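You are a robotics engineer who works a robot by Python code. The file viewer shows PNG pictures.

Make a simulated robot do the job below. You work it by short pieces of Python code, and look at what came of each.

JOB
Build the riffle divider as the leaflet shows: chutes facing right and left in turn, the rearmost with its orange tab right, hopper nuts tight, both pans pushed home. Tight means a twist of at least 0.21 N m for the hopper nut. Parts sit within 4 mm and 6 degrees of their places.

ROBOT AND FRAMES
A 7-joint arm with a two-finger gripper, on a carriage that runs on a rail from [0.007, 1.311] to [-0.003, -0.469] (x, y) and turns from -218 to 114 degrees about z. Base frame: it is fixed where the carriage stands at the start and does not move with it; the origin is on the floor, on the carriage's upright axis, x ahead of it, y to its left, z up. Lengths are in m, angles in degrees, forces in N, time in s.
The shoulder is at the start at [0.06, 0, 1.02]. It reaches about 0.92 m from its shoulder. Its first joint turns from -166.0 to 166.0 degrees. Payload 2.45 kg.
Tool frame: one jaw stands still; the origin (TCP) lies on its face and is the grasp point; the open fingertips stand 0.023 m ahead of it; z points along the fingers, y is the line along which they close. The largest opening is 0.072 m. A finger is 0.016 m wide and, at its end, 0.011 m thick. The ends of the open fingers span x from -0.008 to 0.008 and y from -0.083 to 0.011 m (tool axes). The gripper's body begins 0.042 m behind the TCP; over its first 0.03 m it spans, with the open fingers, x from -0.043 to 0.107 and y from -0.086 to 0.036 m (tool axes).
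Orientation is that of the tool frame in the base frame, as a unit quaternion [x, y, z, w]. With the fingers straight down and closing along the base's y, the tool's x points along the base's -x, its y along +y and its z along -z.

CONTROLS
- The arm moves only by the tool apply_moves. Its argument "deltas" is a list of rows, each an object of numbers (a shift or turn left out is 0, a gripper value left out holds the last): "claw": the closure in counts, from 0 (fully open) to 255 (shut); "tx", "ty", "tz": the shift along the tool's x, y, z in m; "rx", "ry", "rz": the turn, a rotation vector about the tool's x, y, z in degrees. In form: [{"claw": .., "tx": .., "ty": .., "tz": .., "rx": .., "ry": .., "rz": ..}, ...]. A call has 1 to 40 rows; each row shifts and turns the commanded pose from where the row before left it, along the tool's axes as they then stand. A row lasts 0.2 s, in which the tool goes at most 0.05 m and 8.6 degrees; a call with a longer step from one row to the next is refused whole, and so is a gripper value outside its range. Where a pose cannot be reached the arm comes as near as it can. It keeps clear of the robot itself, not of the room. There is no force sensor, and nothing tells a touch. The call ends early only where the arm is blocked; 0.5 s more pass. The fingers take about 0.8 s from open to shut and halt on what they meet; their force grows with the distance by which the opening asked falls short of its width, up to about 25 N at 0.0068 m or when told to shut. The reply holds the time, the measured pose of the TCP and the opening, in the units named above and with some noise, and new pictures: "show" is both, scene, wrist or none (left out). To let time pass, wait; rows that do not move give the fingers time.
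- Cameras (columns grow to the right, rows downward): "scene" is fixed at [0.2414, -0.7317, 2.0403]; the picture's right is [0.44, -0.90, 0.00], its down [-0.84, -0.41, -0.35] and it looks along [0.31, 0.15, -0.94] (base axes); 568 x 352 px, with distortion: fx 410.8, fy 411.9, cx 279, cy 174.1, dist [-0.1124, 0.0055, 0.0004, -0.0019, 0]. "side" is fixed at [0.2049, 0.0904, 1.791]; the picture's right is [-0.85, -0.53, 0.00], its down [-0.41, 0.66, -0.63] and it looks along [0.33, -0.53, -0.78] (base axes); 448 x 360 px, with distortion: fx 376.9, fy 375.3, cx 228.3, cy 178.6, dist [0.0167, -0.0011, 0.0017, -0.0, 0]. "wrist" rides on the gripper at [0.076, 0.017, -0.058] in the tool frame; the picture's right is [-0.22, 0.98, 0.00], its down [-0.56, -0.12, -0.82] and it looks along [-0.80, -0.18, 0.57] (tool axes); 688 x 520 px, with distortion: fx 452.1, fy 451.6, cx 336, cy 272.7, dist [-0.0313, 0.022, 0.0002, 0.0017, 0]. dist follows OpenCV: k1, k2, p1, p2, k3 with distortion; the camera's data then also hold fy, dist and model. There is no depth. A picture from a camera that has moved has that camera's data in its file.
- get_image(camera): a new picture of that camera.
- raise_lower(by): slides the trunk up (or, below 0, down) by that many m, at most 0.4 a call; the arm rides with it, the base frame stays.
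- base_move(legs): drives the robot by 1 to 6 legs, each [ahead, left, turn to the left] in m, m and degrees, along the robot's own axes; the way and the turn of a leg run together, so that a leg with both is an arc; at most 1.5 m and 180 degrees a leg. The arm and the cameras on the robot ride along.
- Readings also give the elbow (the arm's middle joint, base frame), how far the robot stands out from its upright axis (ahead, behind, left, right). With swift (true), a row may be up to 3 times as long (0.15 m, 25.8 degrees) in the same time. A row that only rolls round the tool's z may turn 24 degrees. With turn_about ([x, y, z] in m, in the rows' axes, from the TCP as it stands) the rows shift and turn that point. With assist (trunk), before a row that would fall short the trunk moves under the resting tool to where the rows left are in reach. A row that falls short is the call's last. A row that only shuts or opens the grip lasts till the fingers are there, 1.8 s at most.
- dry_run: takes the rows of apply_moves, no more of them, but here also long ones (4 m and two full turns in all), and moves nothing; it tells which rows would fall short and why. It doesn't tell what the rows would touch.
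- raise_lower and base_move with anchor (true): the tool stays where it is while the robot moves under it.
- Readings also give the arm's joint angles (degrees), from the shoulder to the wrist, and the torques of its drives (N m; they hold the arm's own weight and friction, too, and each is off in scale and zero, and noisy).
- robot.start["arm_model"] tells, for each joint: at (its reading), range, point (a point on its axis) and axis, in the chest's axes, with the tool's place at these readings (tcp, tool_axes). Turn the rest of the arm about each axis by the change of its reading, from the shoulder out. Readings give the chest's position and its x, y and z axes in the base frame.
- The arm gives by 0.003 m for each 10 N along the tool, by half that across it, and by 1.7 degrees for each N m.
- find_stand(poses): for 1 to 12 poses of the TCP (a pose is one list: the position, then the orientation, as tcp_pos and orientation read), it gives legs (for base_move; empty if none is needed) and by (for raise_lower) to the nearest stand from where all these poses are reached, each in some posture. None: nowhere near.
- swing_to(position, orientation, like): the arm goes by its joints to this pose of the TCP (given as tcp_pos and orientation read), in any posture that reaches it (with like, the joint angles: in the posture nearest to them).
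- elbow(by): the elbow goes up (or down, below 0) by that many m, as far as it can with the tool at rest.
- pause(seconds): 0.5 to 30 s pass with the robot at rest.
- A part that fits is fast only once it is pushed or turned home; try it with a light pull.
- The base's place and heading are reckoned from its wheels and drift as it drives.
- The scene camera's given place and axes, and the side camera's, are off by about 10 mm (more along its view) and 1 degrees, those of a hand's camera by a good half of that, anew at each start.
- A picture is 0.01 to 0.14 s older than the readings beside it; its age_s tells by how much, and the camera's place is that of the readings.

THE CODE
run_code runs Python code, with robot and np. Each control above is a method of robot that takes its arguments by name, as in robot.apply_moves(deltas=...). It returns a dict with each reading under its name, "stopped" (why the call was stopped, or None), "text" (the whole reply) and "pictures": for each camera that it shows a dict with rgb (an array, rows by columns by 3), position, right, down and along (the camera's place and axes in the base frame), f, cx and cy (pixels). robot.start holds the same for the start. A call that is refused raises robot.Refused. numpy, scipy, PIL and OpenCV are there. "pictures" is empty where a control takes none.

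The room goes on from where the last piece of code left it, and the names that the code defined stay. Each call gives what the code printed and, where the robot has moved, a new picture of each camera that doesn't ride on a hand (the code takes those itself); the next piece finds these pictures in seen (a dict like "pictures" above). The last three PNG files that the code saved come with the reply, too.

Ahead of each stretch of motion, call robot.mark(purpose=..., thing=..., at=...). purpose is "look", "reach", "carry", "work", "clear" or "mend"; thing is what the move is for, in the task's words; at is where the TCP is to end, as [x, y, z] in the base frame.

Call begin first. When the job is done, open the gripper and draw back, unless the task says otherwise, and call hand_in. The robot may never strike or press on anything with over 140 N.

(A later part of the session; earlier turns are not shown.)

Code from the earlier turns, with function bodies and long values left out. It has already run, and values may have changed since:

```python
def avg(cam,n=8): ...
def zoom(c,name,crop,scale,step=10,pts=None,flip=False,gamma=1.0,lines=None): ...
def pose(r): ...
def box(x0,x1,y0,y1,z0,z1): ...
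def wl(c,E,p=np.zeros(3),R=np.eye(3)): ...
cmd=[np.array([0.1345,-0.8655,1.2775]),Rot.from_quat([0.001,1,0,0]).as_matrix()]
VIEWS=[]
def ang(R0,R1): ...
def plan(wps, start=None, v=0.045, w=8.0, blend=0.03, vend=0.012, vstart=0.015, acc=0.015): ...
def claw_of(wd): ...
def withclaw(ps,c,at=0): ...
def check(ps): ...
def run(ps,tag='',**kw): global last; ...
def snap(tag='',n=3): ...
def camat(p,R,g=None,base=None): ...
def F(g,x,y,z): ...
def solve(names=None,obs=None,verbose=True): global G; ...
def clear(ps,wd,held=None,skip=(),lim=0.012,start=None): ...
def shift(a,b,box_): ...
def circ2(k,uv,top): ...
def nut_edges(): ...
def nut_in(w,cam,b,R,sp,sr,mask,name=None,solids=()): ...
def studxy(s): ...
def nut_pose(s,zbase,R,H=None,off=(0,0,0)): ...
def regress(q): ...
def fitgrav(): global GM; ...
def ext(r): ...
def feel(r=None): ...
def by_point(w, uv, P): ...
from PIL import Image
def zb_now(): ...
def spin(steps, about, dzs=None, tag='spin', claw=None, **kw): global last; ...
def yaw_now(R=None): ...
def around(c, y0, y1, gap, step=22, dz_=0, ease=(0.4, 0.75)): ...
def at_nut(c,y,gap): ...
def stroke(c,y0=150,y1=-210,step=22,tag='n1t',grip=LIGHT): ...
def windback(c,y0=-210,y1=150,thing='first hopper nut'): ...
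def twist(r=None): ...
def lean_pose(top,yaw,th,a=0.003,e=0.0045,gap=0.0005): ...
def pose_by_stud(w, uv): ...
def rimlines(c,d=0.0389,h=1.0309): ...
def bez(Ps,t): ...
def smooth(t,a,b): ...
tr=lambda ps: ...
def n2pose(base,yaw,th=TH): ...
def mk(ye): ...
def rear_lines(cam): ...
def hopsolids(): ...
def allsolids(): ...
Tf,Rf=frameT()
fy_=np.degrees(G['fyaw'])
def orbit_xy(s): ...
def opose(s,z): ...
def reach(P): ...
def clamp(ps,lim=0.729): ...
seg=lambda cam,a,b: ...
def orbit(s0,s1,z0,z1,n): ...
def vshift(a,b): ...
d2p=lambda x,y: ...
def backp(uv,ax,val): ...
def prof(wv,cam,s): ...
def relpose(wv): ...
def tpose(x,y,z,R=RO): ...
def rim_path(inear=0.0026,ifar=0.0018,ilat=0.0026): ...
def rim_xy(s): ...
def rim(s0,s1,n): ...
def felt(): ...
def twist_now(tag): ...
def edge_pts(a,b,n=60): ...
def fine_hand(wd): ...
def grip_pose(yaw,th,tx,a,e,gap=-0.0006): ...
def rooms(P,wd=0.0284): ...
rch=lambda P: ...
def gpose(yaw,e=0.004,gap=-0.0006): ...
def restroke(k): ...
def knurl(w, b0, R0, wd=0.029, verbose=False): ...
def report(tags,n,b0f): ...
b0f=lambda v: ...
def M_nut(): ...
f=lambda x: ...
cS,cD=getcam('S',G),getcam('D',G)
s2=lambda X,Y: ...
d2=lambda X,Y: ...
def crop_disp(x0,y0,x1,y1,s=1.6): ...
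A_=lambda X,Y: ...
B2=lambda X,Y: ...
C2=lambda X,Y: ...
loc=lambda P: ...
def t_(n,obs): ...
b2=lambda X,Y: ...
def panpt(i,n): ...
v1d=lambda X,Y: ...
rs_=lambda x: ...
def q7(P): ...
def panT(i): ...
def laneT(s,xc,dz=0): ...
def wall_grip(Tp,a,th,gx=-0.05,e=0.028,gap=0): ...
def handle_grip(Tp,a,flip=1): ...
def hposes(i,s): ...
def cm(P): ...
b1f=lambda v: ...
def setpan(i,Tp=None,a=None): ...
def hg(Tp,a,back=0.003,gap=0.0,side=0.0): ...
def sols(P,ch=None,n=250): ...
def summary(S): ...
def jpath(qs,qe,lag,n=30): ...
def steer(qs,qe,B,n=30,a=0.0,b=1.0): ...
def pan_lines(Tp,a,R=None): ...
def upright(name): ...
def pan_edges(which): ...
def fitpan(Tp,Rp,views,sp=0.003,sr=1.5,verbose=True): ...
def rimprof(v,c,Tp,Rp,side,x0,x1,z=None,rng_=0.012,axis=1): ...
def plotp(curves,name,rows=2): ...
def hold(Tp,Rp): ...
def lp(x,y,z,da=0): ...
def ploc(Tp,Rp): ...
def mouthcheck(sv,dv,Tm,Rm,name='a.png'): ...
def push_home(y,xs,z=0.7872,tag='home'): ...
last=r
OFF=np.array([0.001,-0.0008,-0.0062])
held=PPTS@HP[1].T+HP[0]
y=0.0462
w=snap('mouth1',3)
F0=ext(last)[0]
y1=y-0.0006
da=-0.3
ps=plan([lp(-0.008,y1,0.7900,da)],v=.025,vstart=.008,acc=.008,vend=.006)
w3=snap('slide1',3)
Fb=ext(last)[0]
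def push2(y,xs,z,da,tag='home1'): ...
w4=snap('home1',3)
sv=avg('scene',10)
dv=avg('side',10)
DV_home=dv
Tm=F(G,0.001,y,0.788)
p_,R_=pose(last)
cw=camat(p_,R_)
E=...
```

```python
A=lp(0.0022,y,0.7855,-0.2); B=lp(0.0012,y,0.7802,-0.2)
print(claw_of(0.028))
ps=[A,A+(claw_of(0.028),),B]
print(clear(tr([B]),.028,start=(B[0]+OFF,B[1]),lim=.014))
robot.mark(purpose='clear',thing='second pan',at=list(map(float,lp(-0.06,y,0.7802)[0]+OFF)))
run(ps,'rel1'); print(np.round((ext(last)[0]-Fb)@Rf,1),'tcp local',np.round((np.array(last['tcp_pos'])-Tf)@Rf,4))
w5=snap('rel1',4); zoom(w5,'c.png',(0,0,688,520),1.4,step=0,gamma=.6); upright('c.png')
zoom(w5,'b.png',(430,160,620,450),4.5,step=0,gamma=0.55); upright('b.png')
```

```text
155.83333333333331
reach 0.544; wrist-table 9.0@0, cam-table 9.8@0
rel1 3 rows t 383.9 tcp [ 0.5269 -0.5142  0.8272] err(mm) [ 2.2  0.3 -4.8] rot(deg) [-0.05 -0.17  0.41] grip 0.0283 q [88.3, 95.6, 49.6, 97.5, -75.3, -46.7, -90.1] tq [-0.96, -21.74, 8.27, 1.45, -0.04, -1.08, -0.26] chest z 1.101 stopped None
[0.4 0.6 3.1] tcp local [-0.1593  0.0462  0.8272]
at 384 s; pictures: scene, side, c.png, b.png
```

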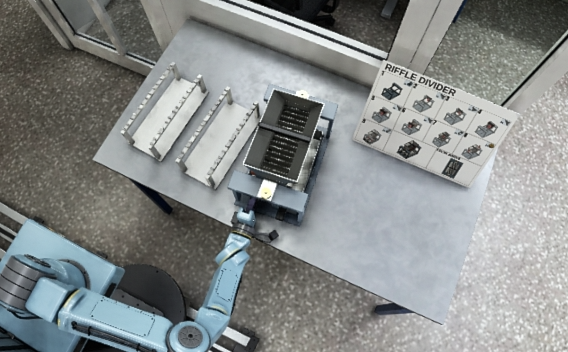

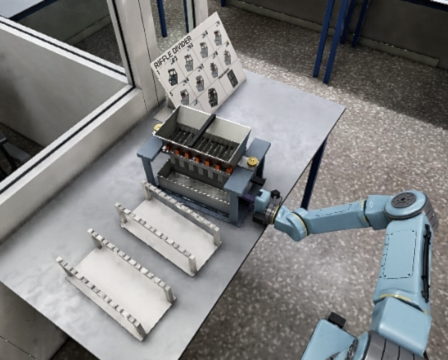

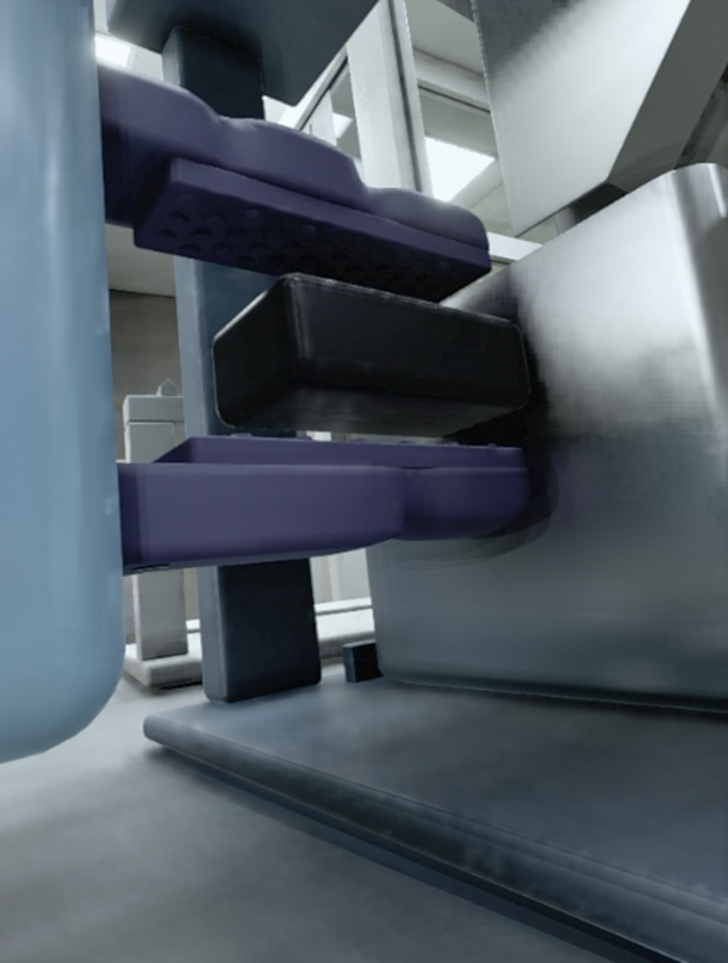

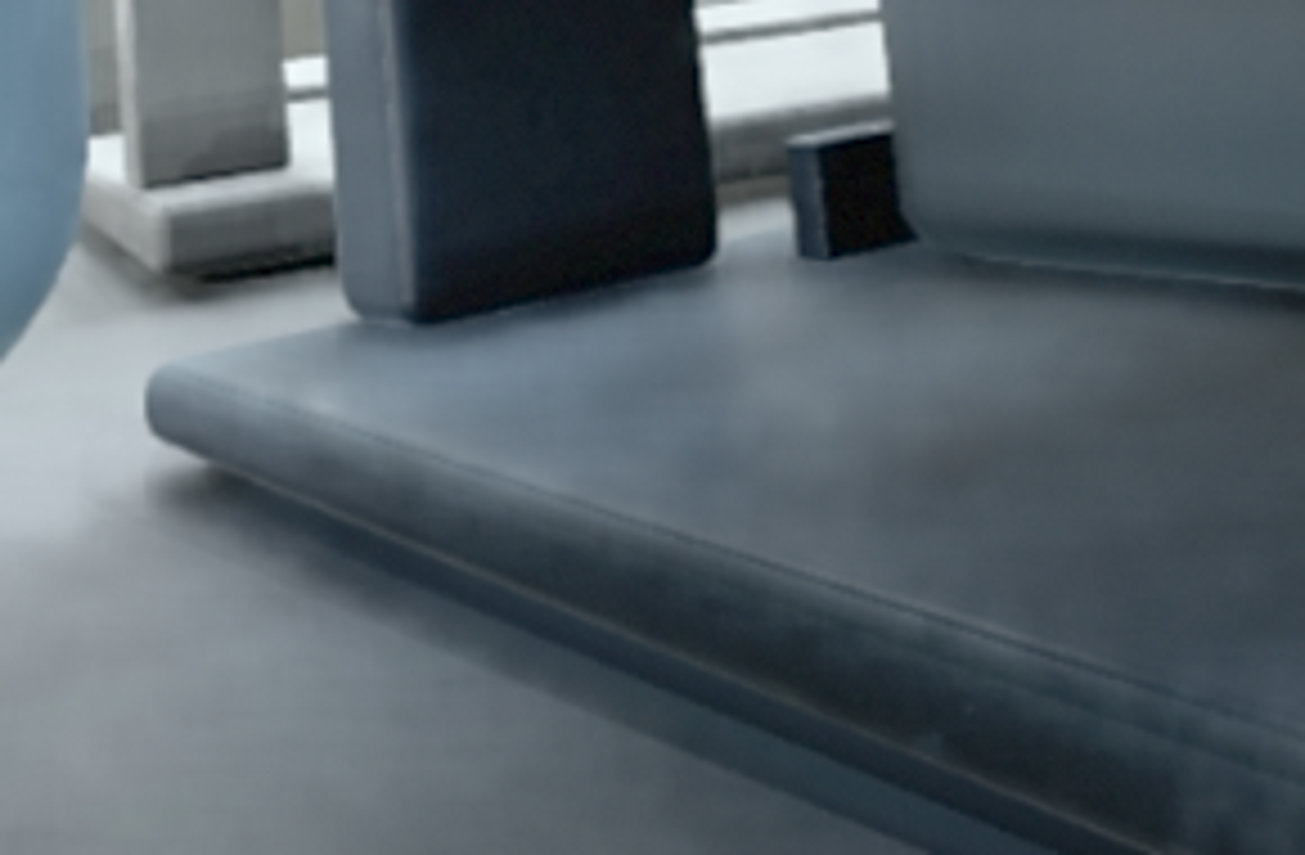

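```python
OFF=np.array([0.0018,-0.0003,-0.0052])
Rl=hg(np.zeros(3),fy_-0.3)[1]
def tipP(xl,yl,z): return (F(G,xl,yl,z)-Rl[:,2]*.023-OFF,Rl)
setpan(4,F(G,0.001,0.0462,0.7865),fy_); setpan(3,F(G,-0.010,-0.0462,0.7865),fy_)
print(np.round((cmd[0]+OFF+cmd[1][:,2]*.023-Tf)@Rf,4), ang(Rl,cmd[1]))
ps=plan([tipP(-0.207,0.046,0.8268)+(0.016,),tipP(-0.207,-0.0462,0.8385)+(0.006,),tipP(-0.200,-0.0462,0.8385)],v=.03,vstart=.008,acc=.008,vend=.006)
for i,p in enumerate(ps): print(i,np.round((p[0]+OFF+p[1][:,2]*.023-Tf)@Rf,4))
print(check(ps)); print(clear(tr(ps),.028,start=(cmd[0]+OFF,cmd[1]),lim=.012))
sv=avg('scene',10)
zoom(sv,'a.png',(255,190,315,235),16,step=0,gamma=.6,lines=wl(cS,pan_lines(F(G,-0.008,-0.0462,0.788),fy_)))
```

```text
[-0.1368  0.0455  0.8268] 0.09999999999999946
0 [-0.145   0.0456  0.8268]
1 [-0.1596  0.0457  0.8268]
2 [-0.1806  0.0458  0.8268]
3 [-0.2047  0.0398  0.8276]
4 [-0.207   0.0136  0.8309]
5 [-0.207  -0.0118  0.8341]
6 [-0.207  -0.0313  0.8366]
7 [-0.2063 -0.0445  0.8383]
8 [-0.2    -0.0462  0.8385]
every row is in reach
reach 0.585; fix-hdl4 4.9@2, fix-pan4 7.3@0, mov-pan4 7.3@0, mov-hdl4 9.1@0, wrist-table 10.0@0, fix-hdl3 10.5@8, cam-table 10.8@0
at 384 s; pictures: scene, side, a.png
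```

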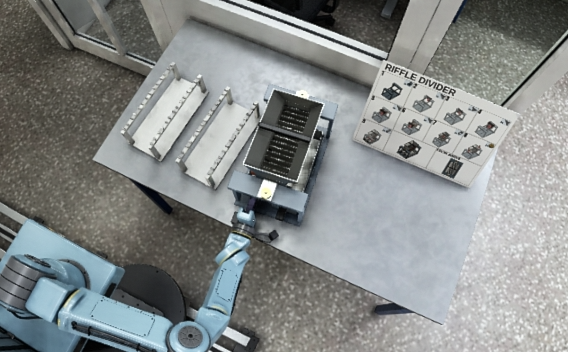

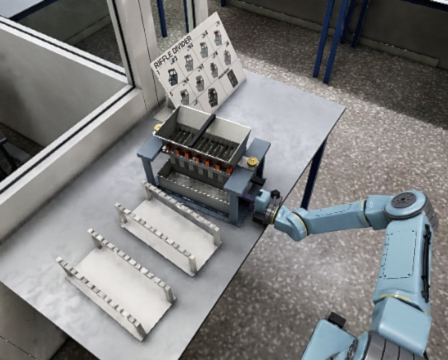

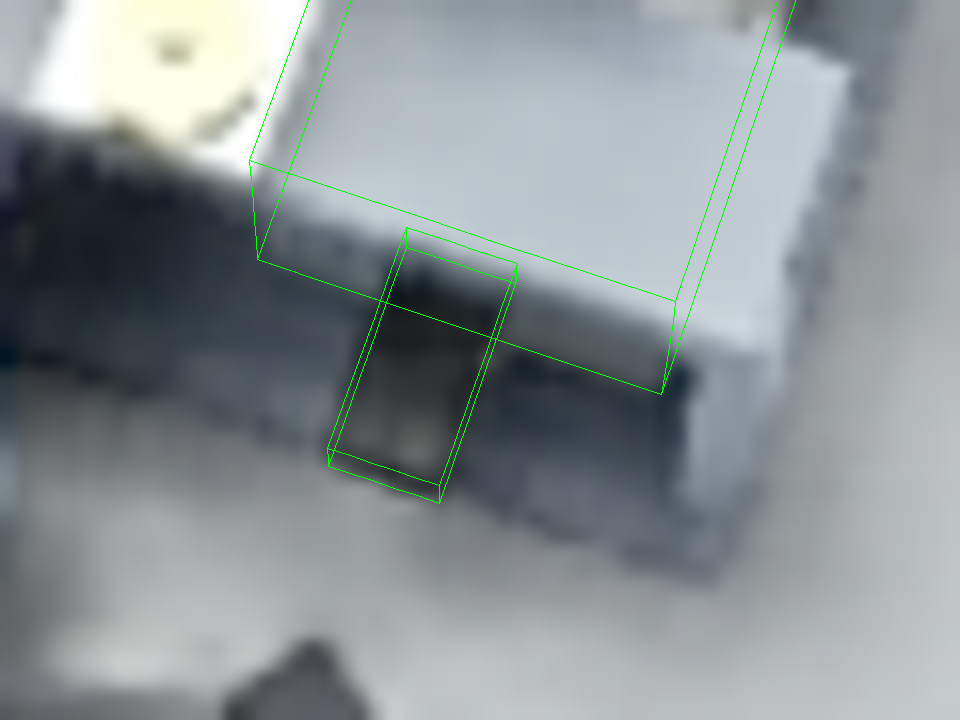

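```python
ps=withclaw(ps,255,6)
run(ps[:4],'out1') if False else None
robot.mark(purpose='mend',thing='first pan',at=list(map(float,tipP(-0.177,-0.0462,0.8385)[0]+OFF)))
run(ps,'toR'); print(feel(),'tip local',np.round((np.array(last['tcp_pos'])+Rl[:,2]*.023-Tf)@Rf,4))
w6=snap('preR',4); p_,R_=pose(last); cw=camat(p_,R_)
zoom(w6,'c.png',(0,0,688,520),1.6,step=0,gamma=.6,lines=wl(cw,pan_lines(F(G,-0.009,-0.0462,0.7865),fy_))+wl(cw,pan_lines(F(G,0.002,0.0462,0.7865),fy_))); upright('c.png')
sv=avg('scene',10); dv=avg('side',10)
zoom(sv,'a.png',(225,180,315,240),11,step=0,gamma=.6,lines=wl(cS,pan_lines(F(G,-0.008,-0.0462,0.788),fy_))+wl(cS,pan_lines(F(G,0.003,0.0462,0.788),fy_)))
print('left pan shift in side picture (px)',shift(DV_home,dv,(152,158,178,185)))
```

```text
toR 9 rows t 386.2 tcp [ 0.4736 -0.6124  0.8371] err(mm) [ 2.6 -0.3 -6.6] rot(deg) [ 0.52 -0.03  0.31] grip 0.0000 q [92.5, 91.3, 45.3, 86.9, -90.6, -53.5, -64.2] tq [-2.06, -23.62, 7.54, -0.38, 0.3, -1.0, -0.29] chest z 1.100 stopped None
force on hand [-2.5  0.7 -0.7] N, j7 -0.28 Nm tip local [-0.1992 -0.0462  0.8371]
left pan shift in side picture (px) [0.2022 0.2732]
at 386 s; pictures: scene, side, c.png, a.png
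```

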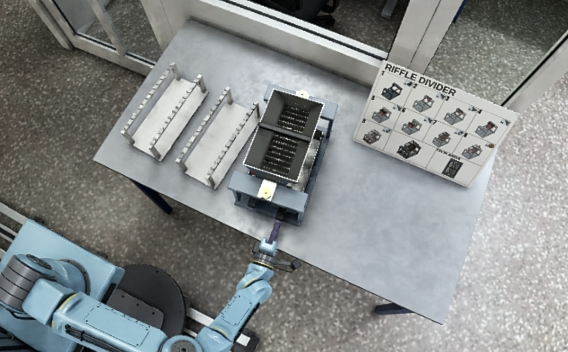

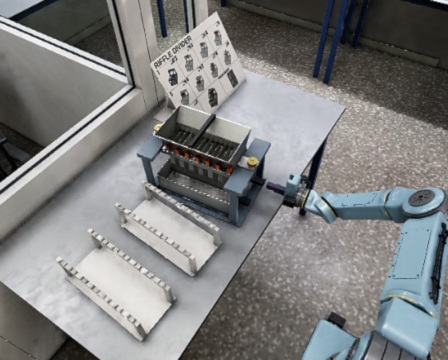

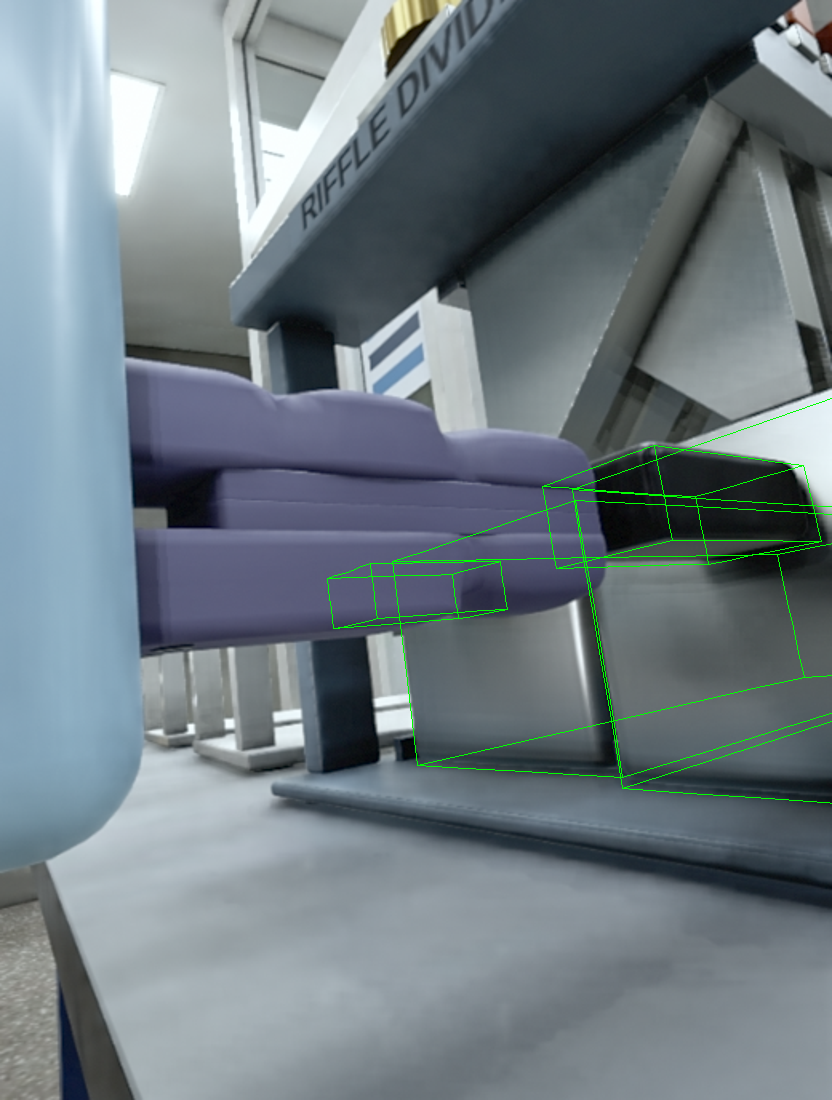

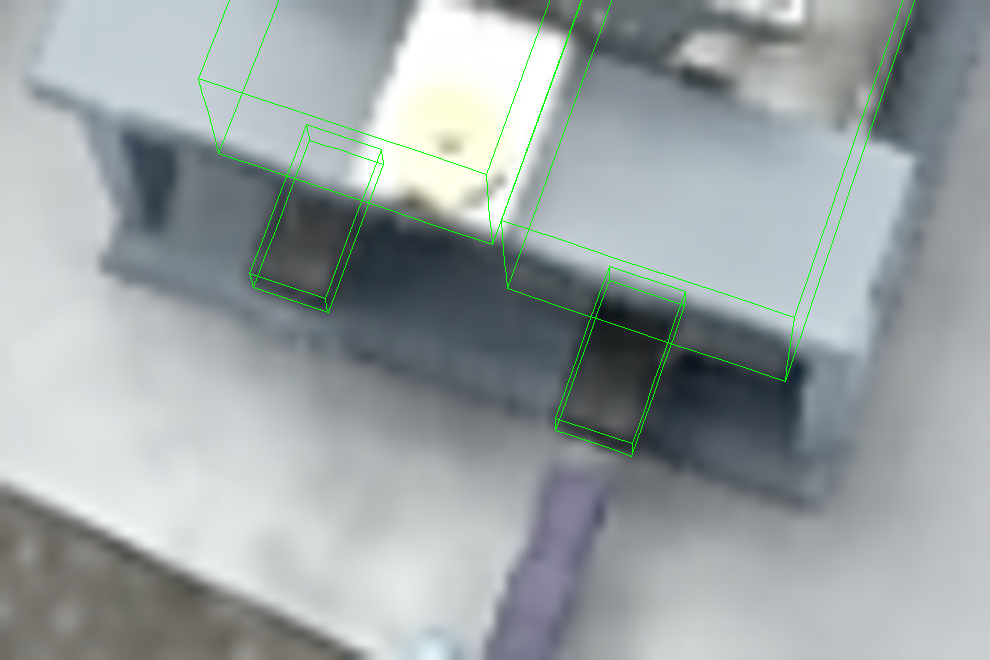

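```python
Fb=ext(last)[0]; SV_pre=sv
def rep(): 
    f=(ext(last)[0]-Fb)@Rf; print('   force',np.round(f,1),'tip local',np.round((np.array(last['tcp_pos'])+Rl[:,2]*.023-Tf)@Rf,4)); return f
ps=plan([tipP(-0.180,-0.0462,0.8388)],v=.007,vstart=.006,acc=.006,vend=.004); print(len(ps))
run(ps,'pushR'); f=rep()
for x in (-0.1765,-0.1735,-0.171):
    if f[0]<-6: break
    run([tipP(x,-0.0462,0.8388)],'pushR'); f=rep()
w7=snap('homeR',4); p_,R_=pose(last); cw=camat(p_,R_)
zoom(w7,'c.png',(0,0,688,520),1.6,step=0,gamma=.6); upright('c.png')
sv=avg('scene',10); dv=avg('side',10)
zoom(sv,'a.png',(225,180,315,240),11,step=0,gamma=.6,lines=wl(cS,pan_lines(F(G,0.003,-0.0462,0.788),fy_))+wl(cS,pan_lines(F(G,0.003,0.0462,0.788),fy_)))
```

```text
4
pushR 4 rows t 387.2 tcp [ 0.4947 -0.6113  0.8383] err(mm) [ 3.8 -1.2 -5.7] rot(deg) [ 0.35 -0.1   0.36] grip 0.0000 q [90.4, 91.7, 46.0, 85.3, -89.7, -52.7, -64.5] tq [-1.99, -23.88, 7.58, -0.07, 0.44, -0.8, -0.39] chest z 1.100 stopped None
   force [-0.4  0.3  0.3] tip local [-0.1781 -0.0473  0.8383]
pushR 1 rows t 387.7 tcp [ 0.4952 -0.6113  0.8381] err(mm) [ 0.8 -1.5 -5.9] rot(deg) [ 0.29 -0.16  0.19] grip 0.0000 q [90.2, 91.7, 46.0, 85.2, -89.6, -52.7, -64.5] tq [-4.44, -24.21, 9.0, 0.04, 0.46, -0.78, -0.34] chest z 1.100 stopped None
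   force [-5.7  0.7 -0.1] tip local [-0.1776 -0.0473  0.8381]
pushR 1 rows t 388.2 tcp [ 0.4941 -0.6103  0.8388] err(mm) [-3.3 -0.8 -5.2] rot(deg) [ 0.35 -0.1   0.36] grip 0.0000 q [90.1, 91.7, 45.9, 85.1, -89.6, -52.7, -64.4] tq [-7.49, -23.83, 10.57, 0.25, 0.56, -0.61, -0.36] chest z 1.101 stopped None
   force [-12.8   1.5   0.6] tip local [-0.1786 -0.0462  0.8388]
at 388 s; pictures: scene, side, c.png, a.png
```

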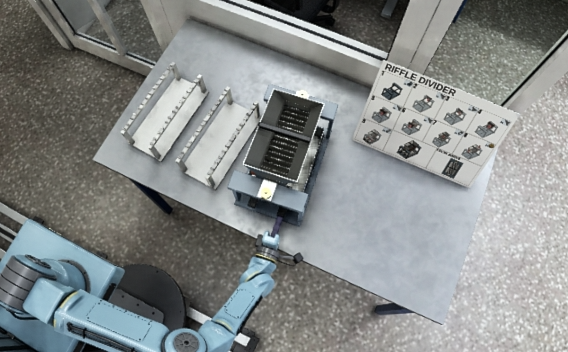

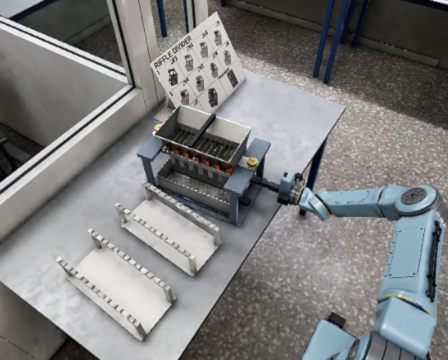

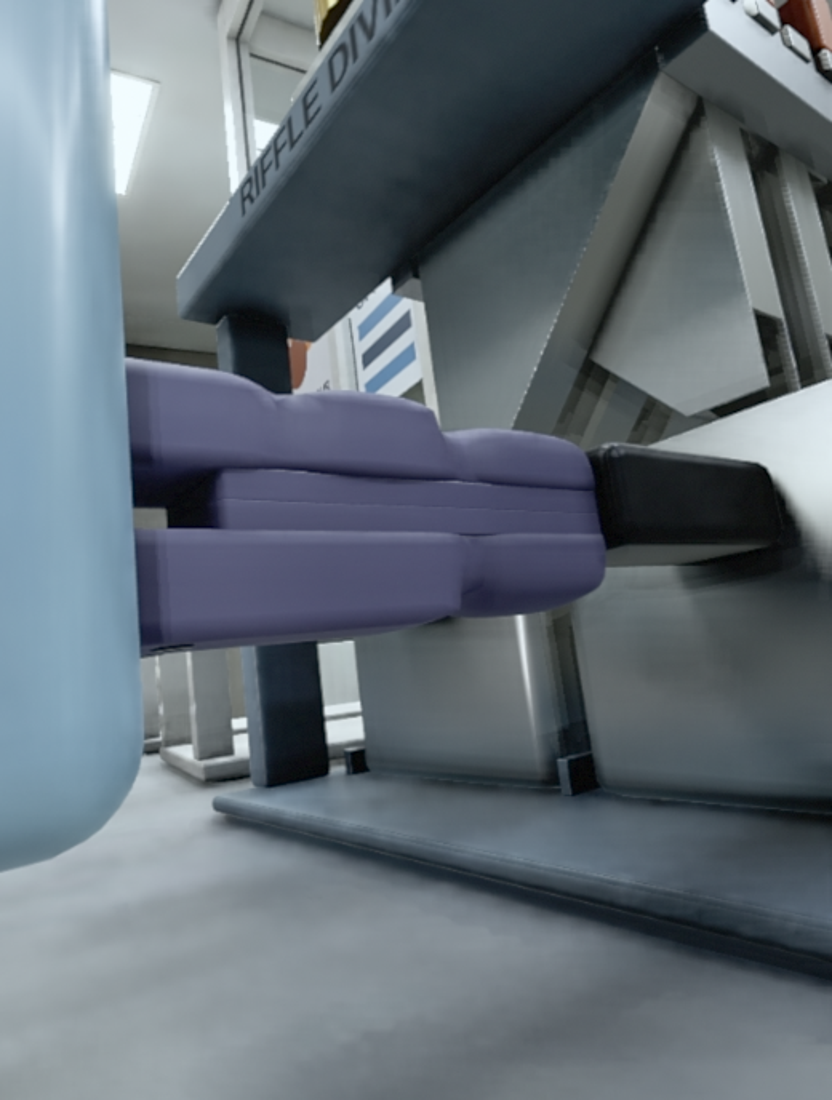

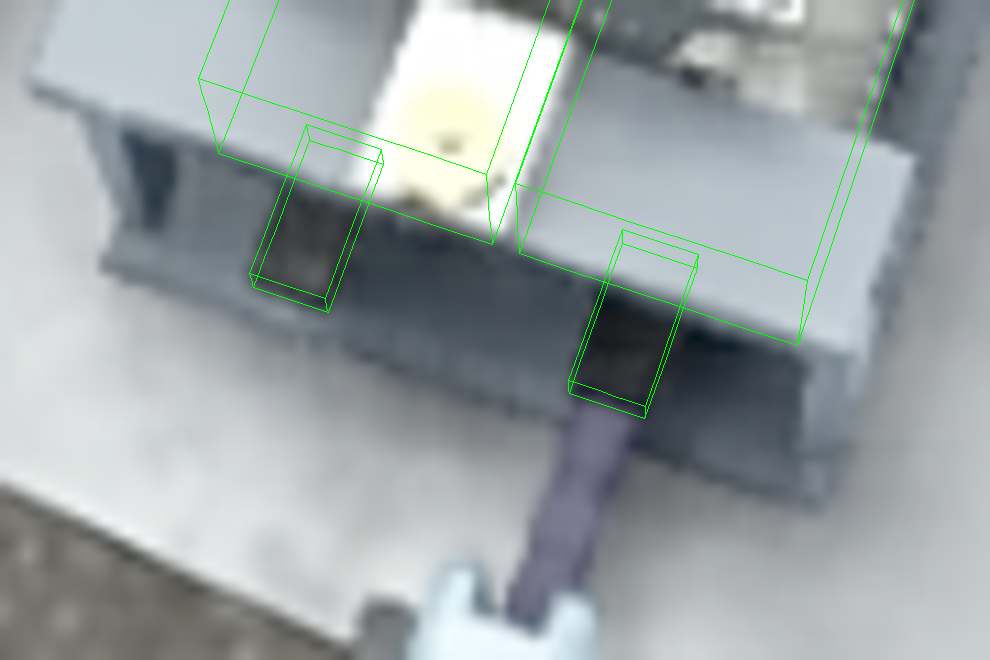

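```python
setpan(3,F(G,0.001,-0.0462,0.7865),fy_)
ps=plan([tipP(-0.215,-0.0462,0.8388)+(0.02,),tipP(-0.32,-0.055,0.875)],v=.035,vstart=.008,acc=.01,vend=.01)
ps=withclaw(ps,0,2)
print(len(ps),check(ps)); print(clear(tr(ps[2:]),.072,start=(ps[1][0]+OFF,ps[1][1]),lim=.02))
robot.mark(purpose='clear',thing='first pan',at=list(map(float,ps[-1][0]+OFF)))
run(ps,'final'); print(feel())
w8=snap('final',6); p_,R_=pose(last); cw=camat(p_,R_)
zoom(w8,'c.png',(0,0,688,520),1.6,step=0,gamma=.6); upright('c.png')
sv=avg('scene',12); dv=avg('side',12)
zoom(sv,'a.png',(215,80,350,240),6.5,step=0,gamma=.7,lines=wl(cS,pan_lines(F(G,0.003,-0.0462,0.788),fy_)[12:])+wl(cS,pan_lines(F(G,0.003,0.0462,0.788),fy_)[12:]))
zoom(dv,'b.png',(125,95,290,240),6.5,step=0,gamma=.7)
print('left pan shift',shift(DV_home,dv,(152,158,178,185)))
```

```text
7 every row is in reach
reach 0.575; 
final 7 rows t 390.1 tcp [ 0.3576 -0.6351  0.8749] err(mm) [ 5.1 -2.1 -5.3] rot(deg) [ 0.29 -0.04  0.54] grip 0.0719 q [104.9, 84.1, 41.1, 95.1, -96.1, -60.8, -56.9] tq [-1.81, -22.9, 7.61, -0.31, 0.33, -0.96, -0.3] chest z 1.104 stopped None
force on hand [-2.5  0.4 -0.9] N, j7 -0.29 Nm
left pan shift [0.182  0.3131]
at 390 s; pictures: scene, side, c.png, a.png, b.png
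```

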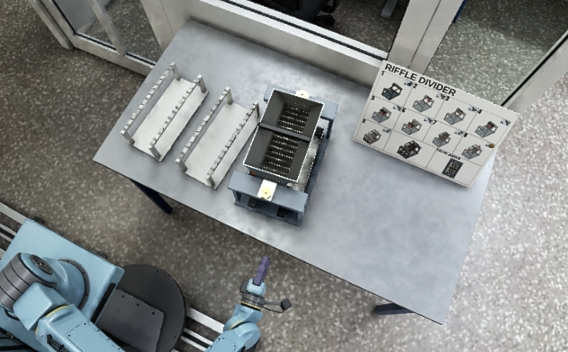

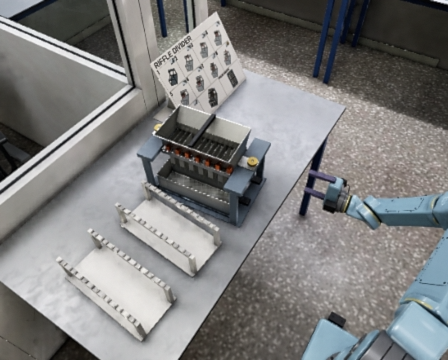

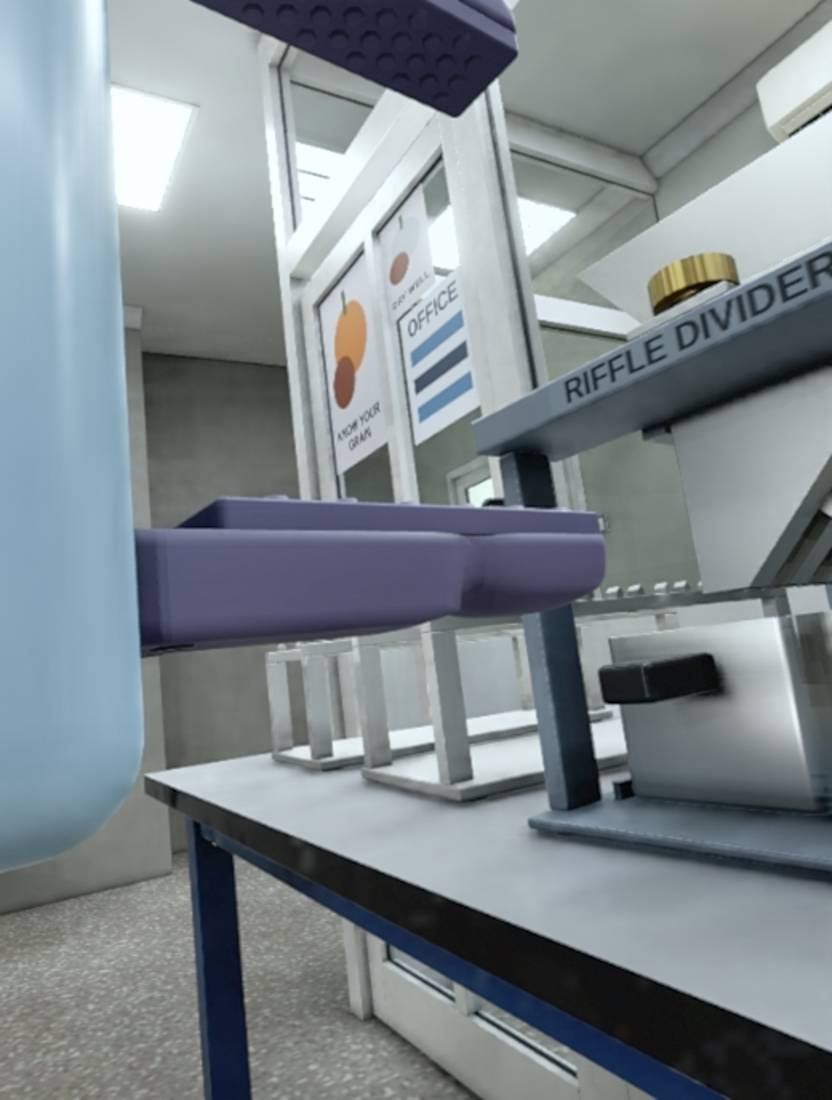

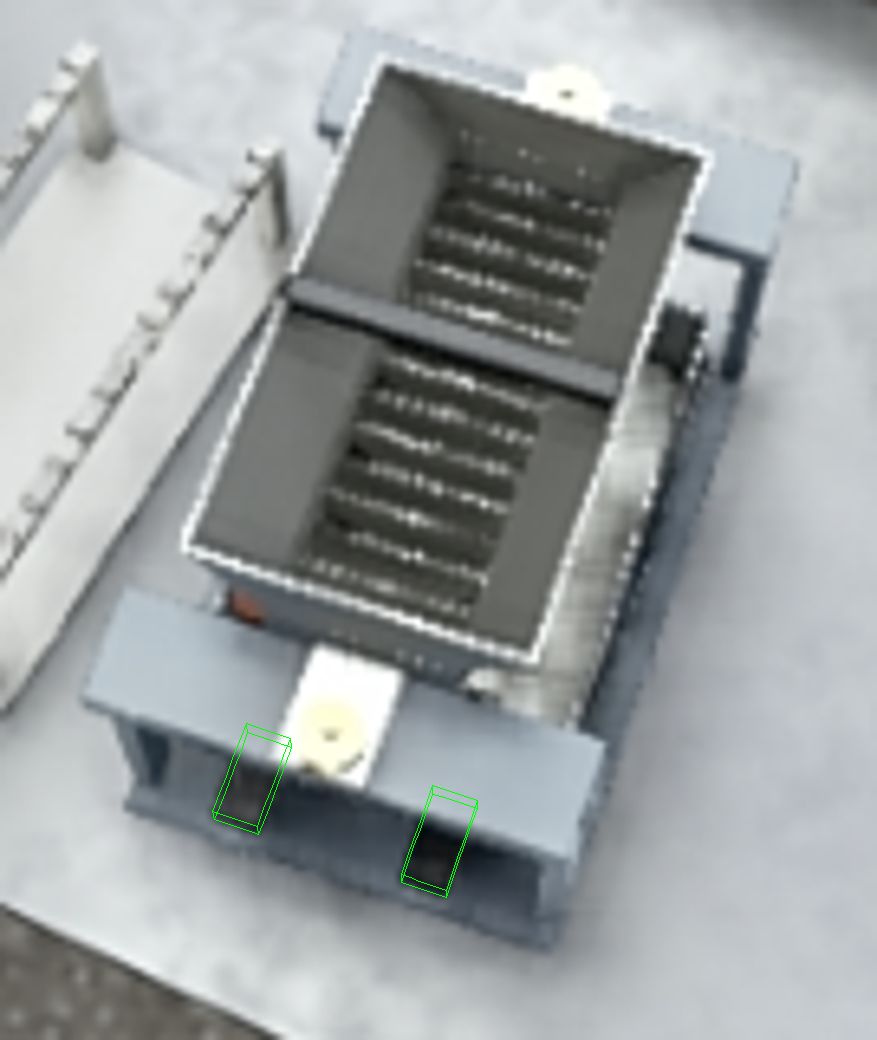

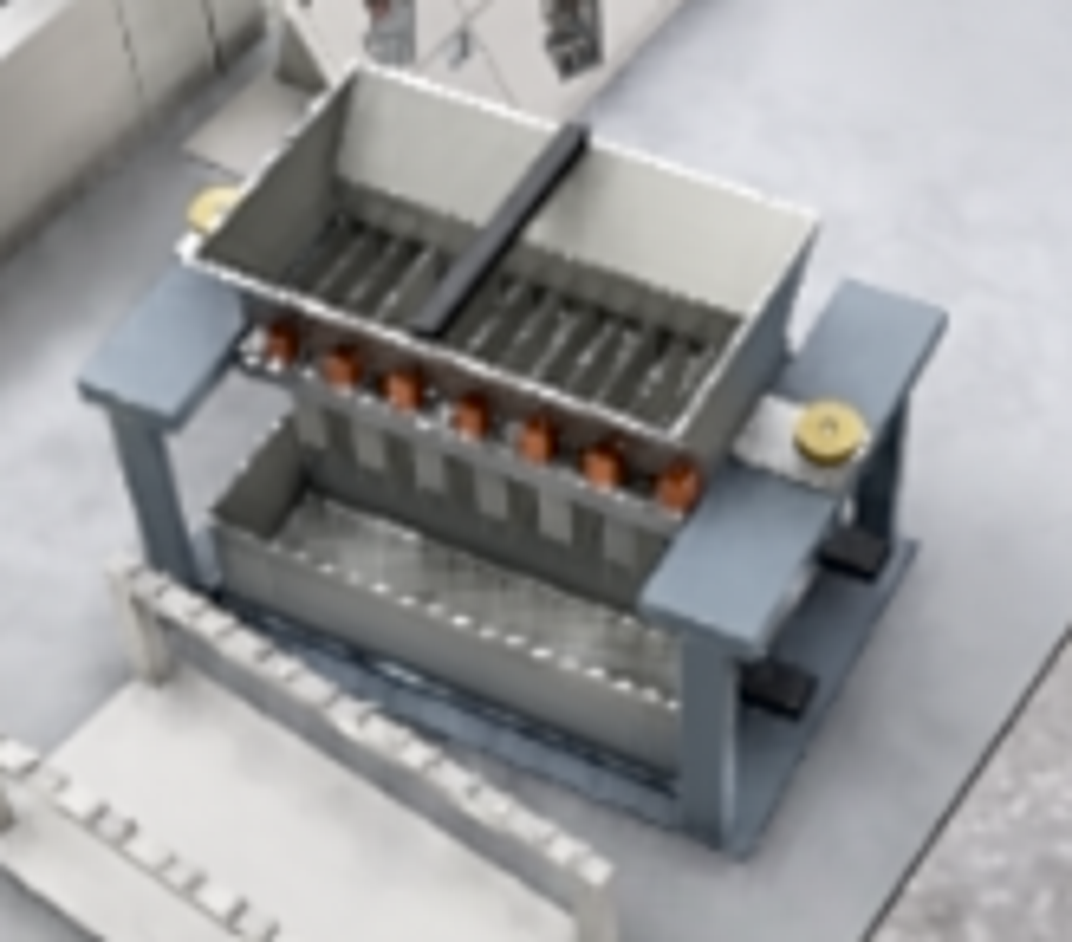

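```python
def xprof(v,c,x,y0,y1,z,r=0.012):
    return rimprof(v,c,Tf,Rf,x,y0,y1,z=z,rng_=r,axis=0)
cv=[('S handle tips (red right, green left)',[xprof(sv,cS,-0.177,s*.0462-.007,s*.0462+.007,.833) for s in (-1,1)]),
    ('D handle tips (red right, green left)',[xprof(dv,cD,-0.177,s*.0462-.006,s*.0462+.006,.840) for s in (-1,1)]),
    ('rear rim: red S right pan, green D left pan',[xprof(sv,cS,0.137,-.084,-.072,.857),xprof(dv,cD,0.137,.04,.08,.857)])]
plotp(cv,'a.png',rows=1)
s0={'rgb':robot.start['pictures']['scene']['rgb'].astype(np.float32)}
for nm,b in (('leaflet',(360,65,510,180)),('crossbar front right',(285,195,312,226)),('crossbar rear right',(322,98,342,122)),('rack A foot',(168,70,212,105))):
    try: print(nm,np.round(shift(s0,sv,b),2))
    except Exception as e: print(nm,e)
im=np.concatenate([s0['rgb'][10:330,85:525],sv['rgb'][10:330,85:525]],0)
Image.fromarray(im.astype(np.uint8)).resize((880,1280),Image.BICUBIC).save('b.png')
```

```text
leaflet [-0.    0.01]
crossbar front right [-0.53 -0.3 ]
crossbar rear right [-0.01 -0.16]
rack A foot OpenCV(4.12.0) /io/opencv/modules/video/src/ecc.cpp:589: error: (-7:Iterations do not converge) The algorithm stopped before its convergence. The correlation is going to be minimized. Images may be uncorrelated or non-overlapped in function 'findTransformECC'
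at 390 s; pictures: a.png, b.png
```

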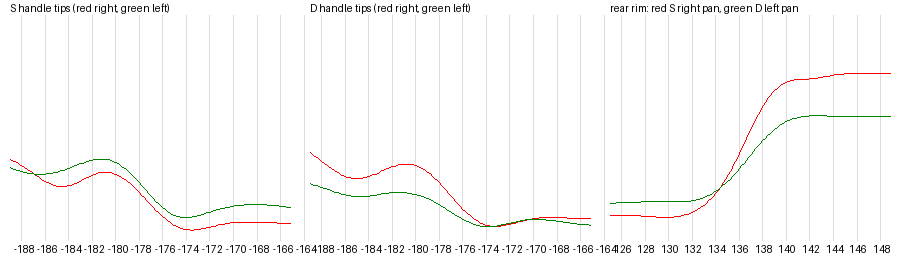

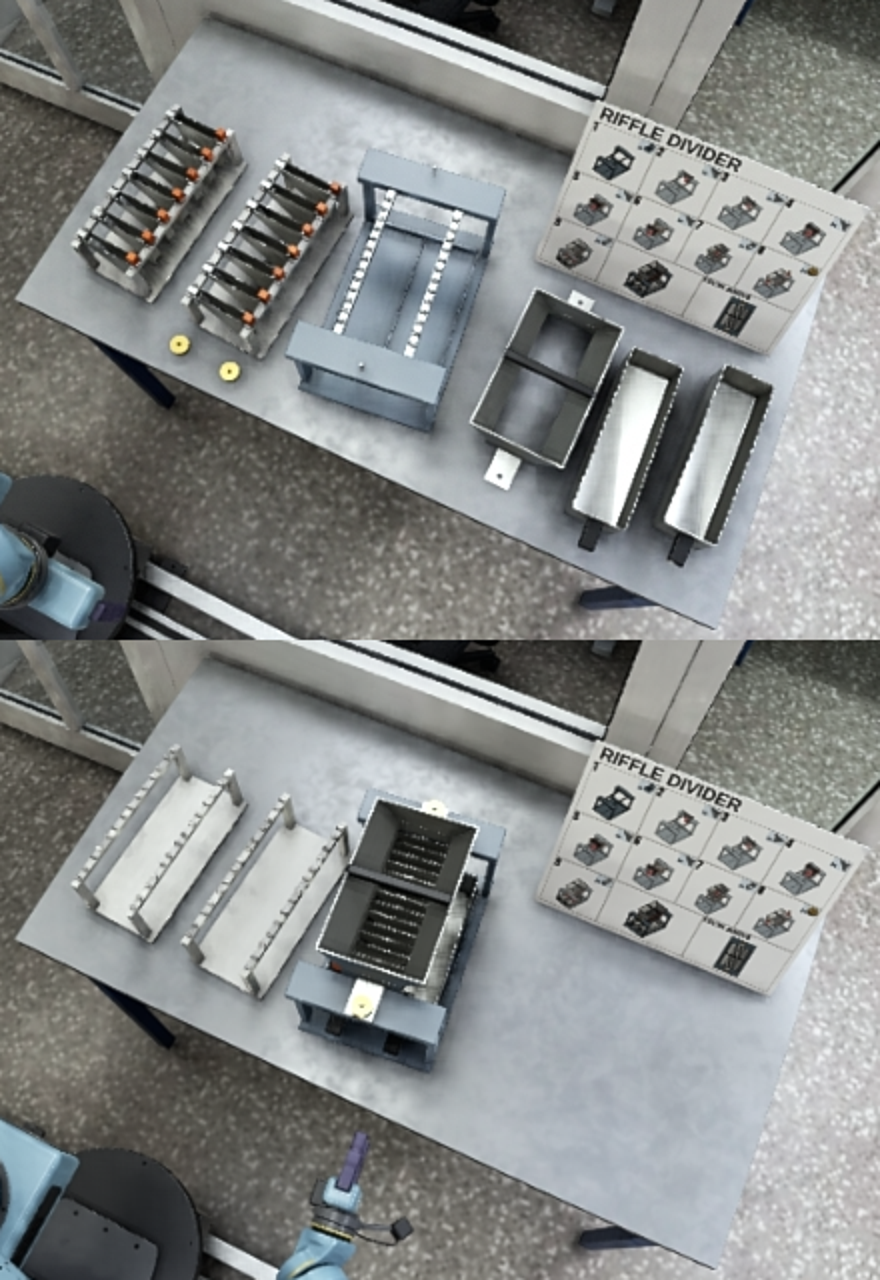

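Request:
hand_in()

```text
Handed in.
```

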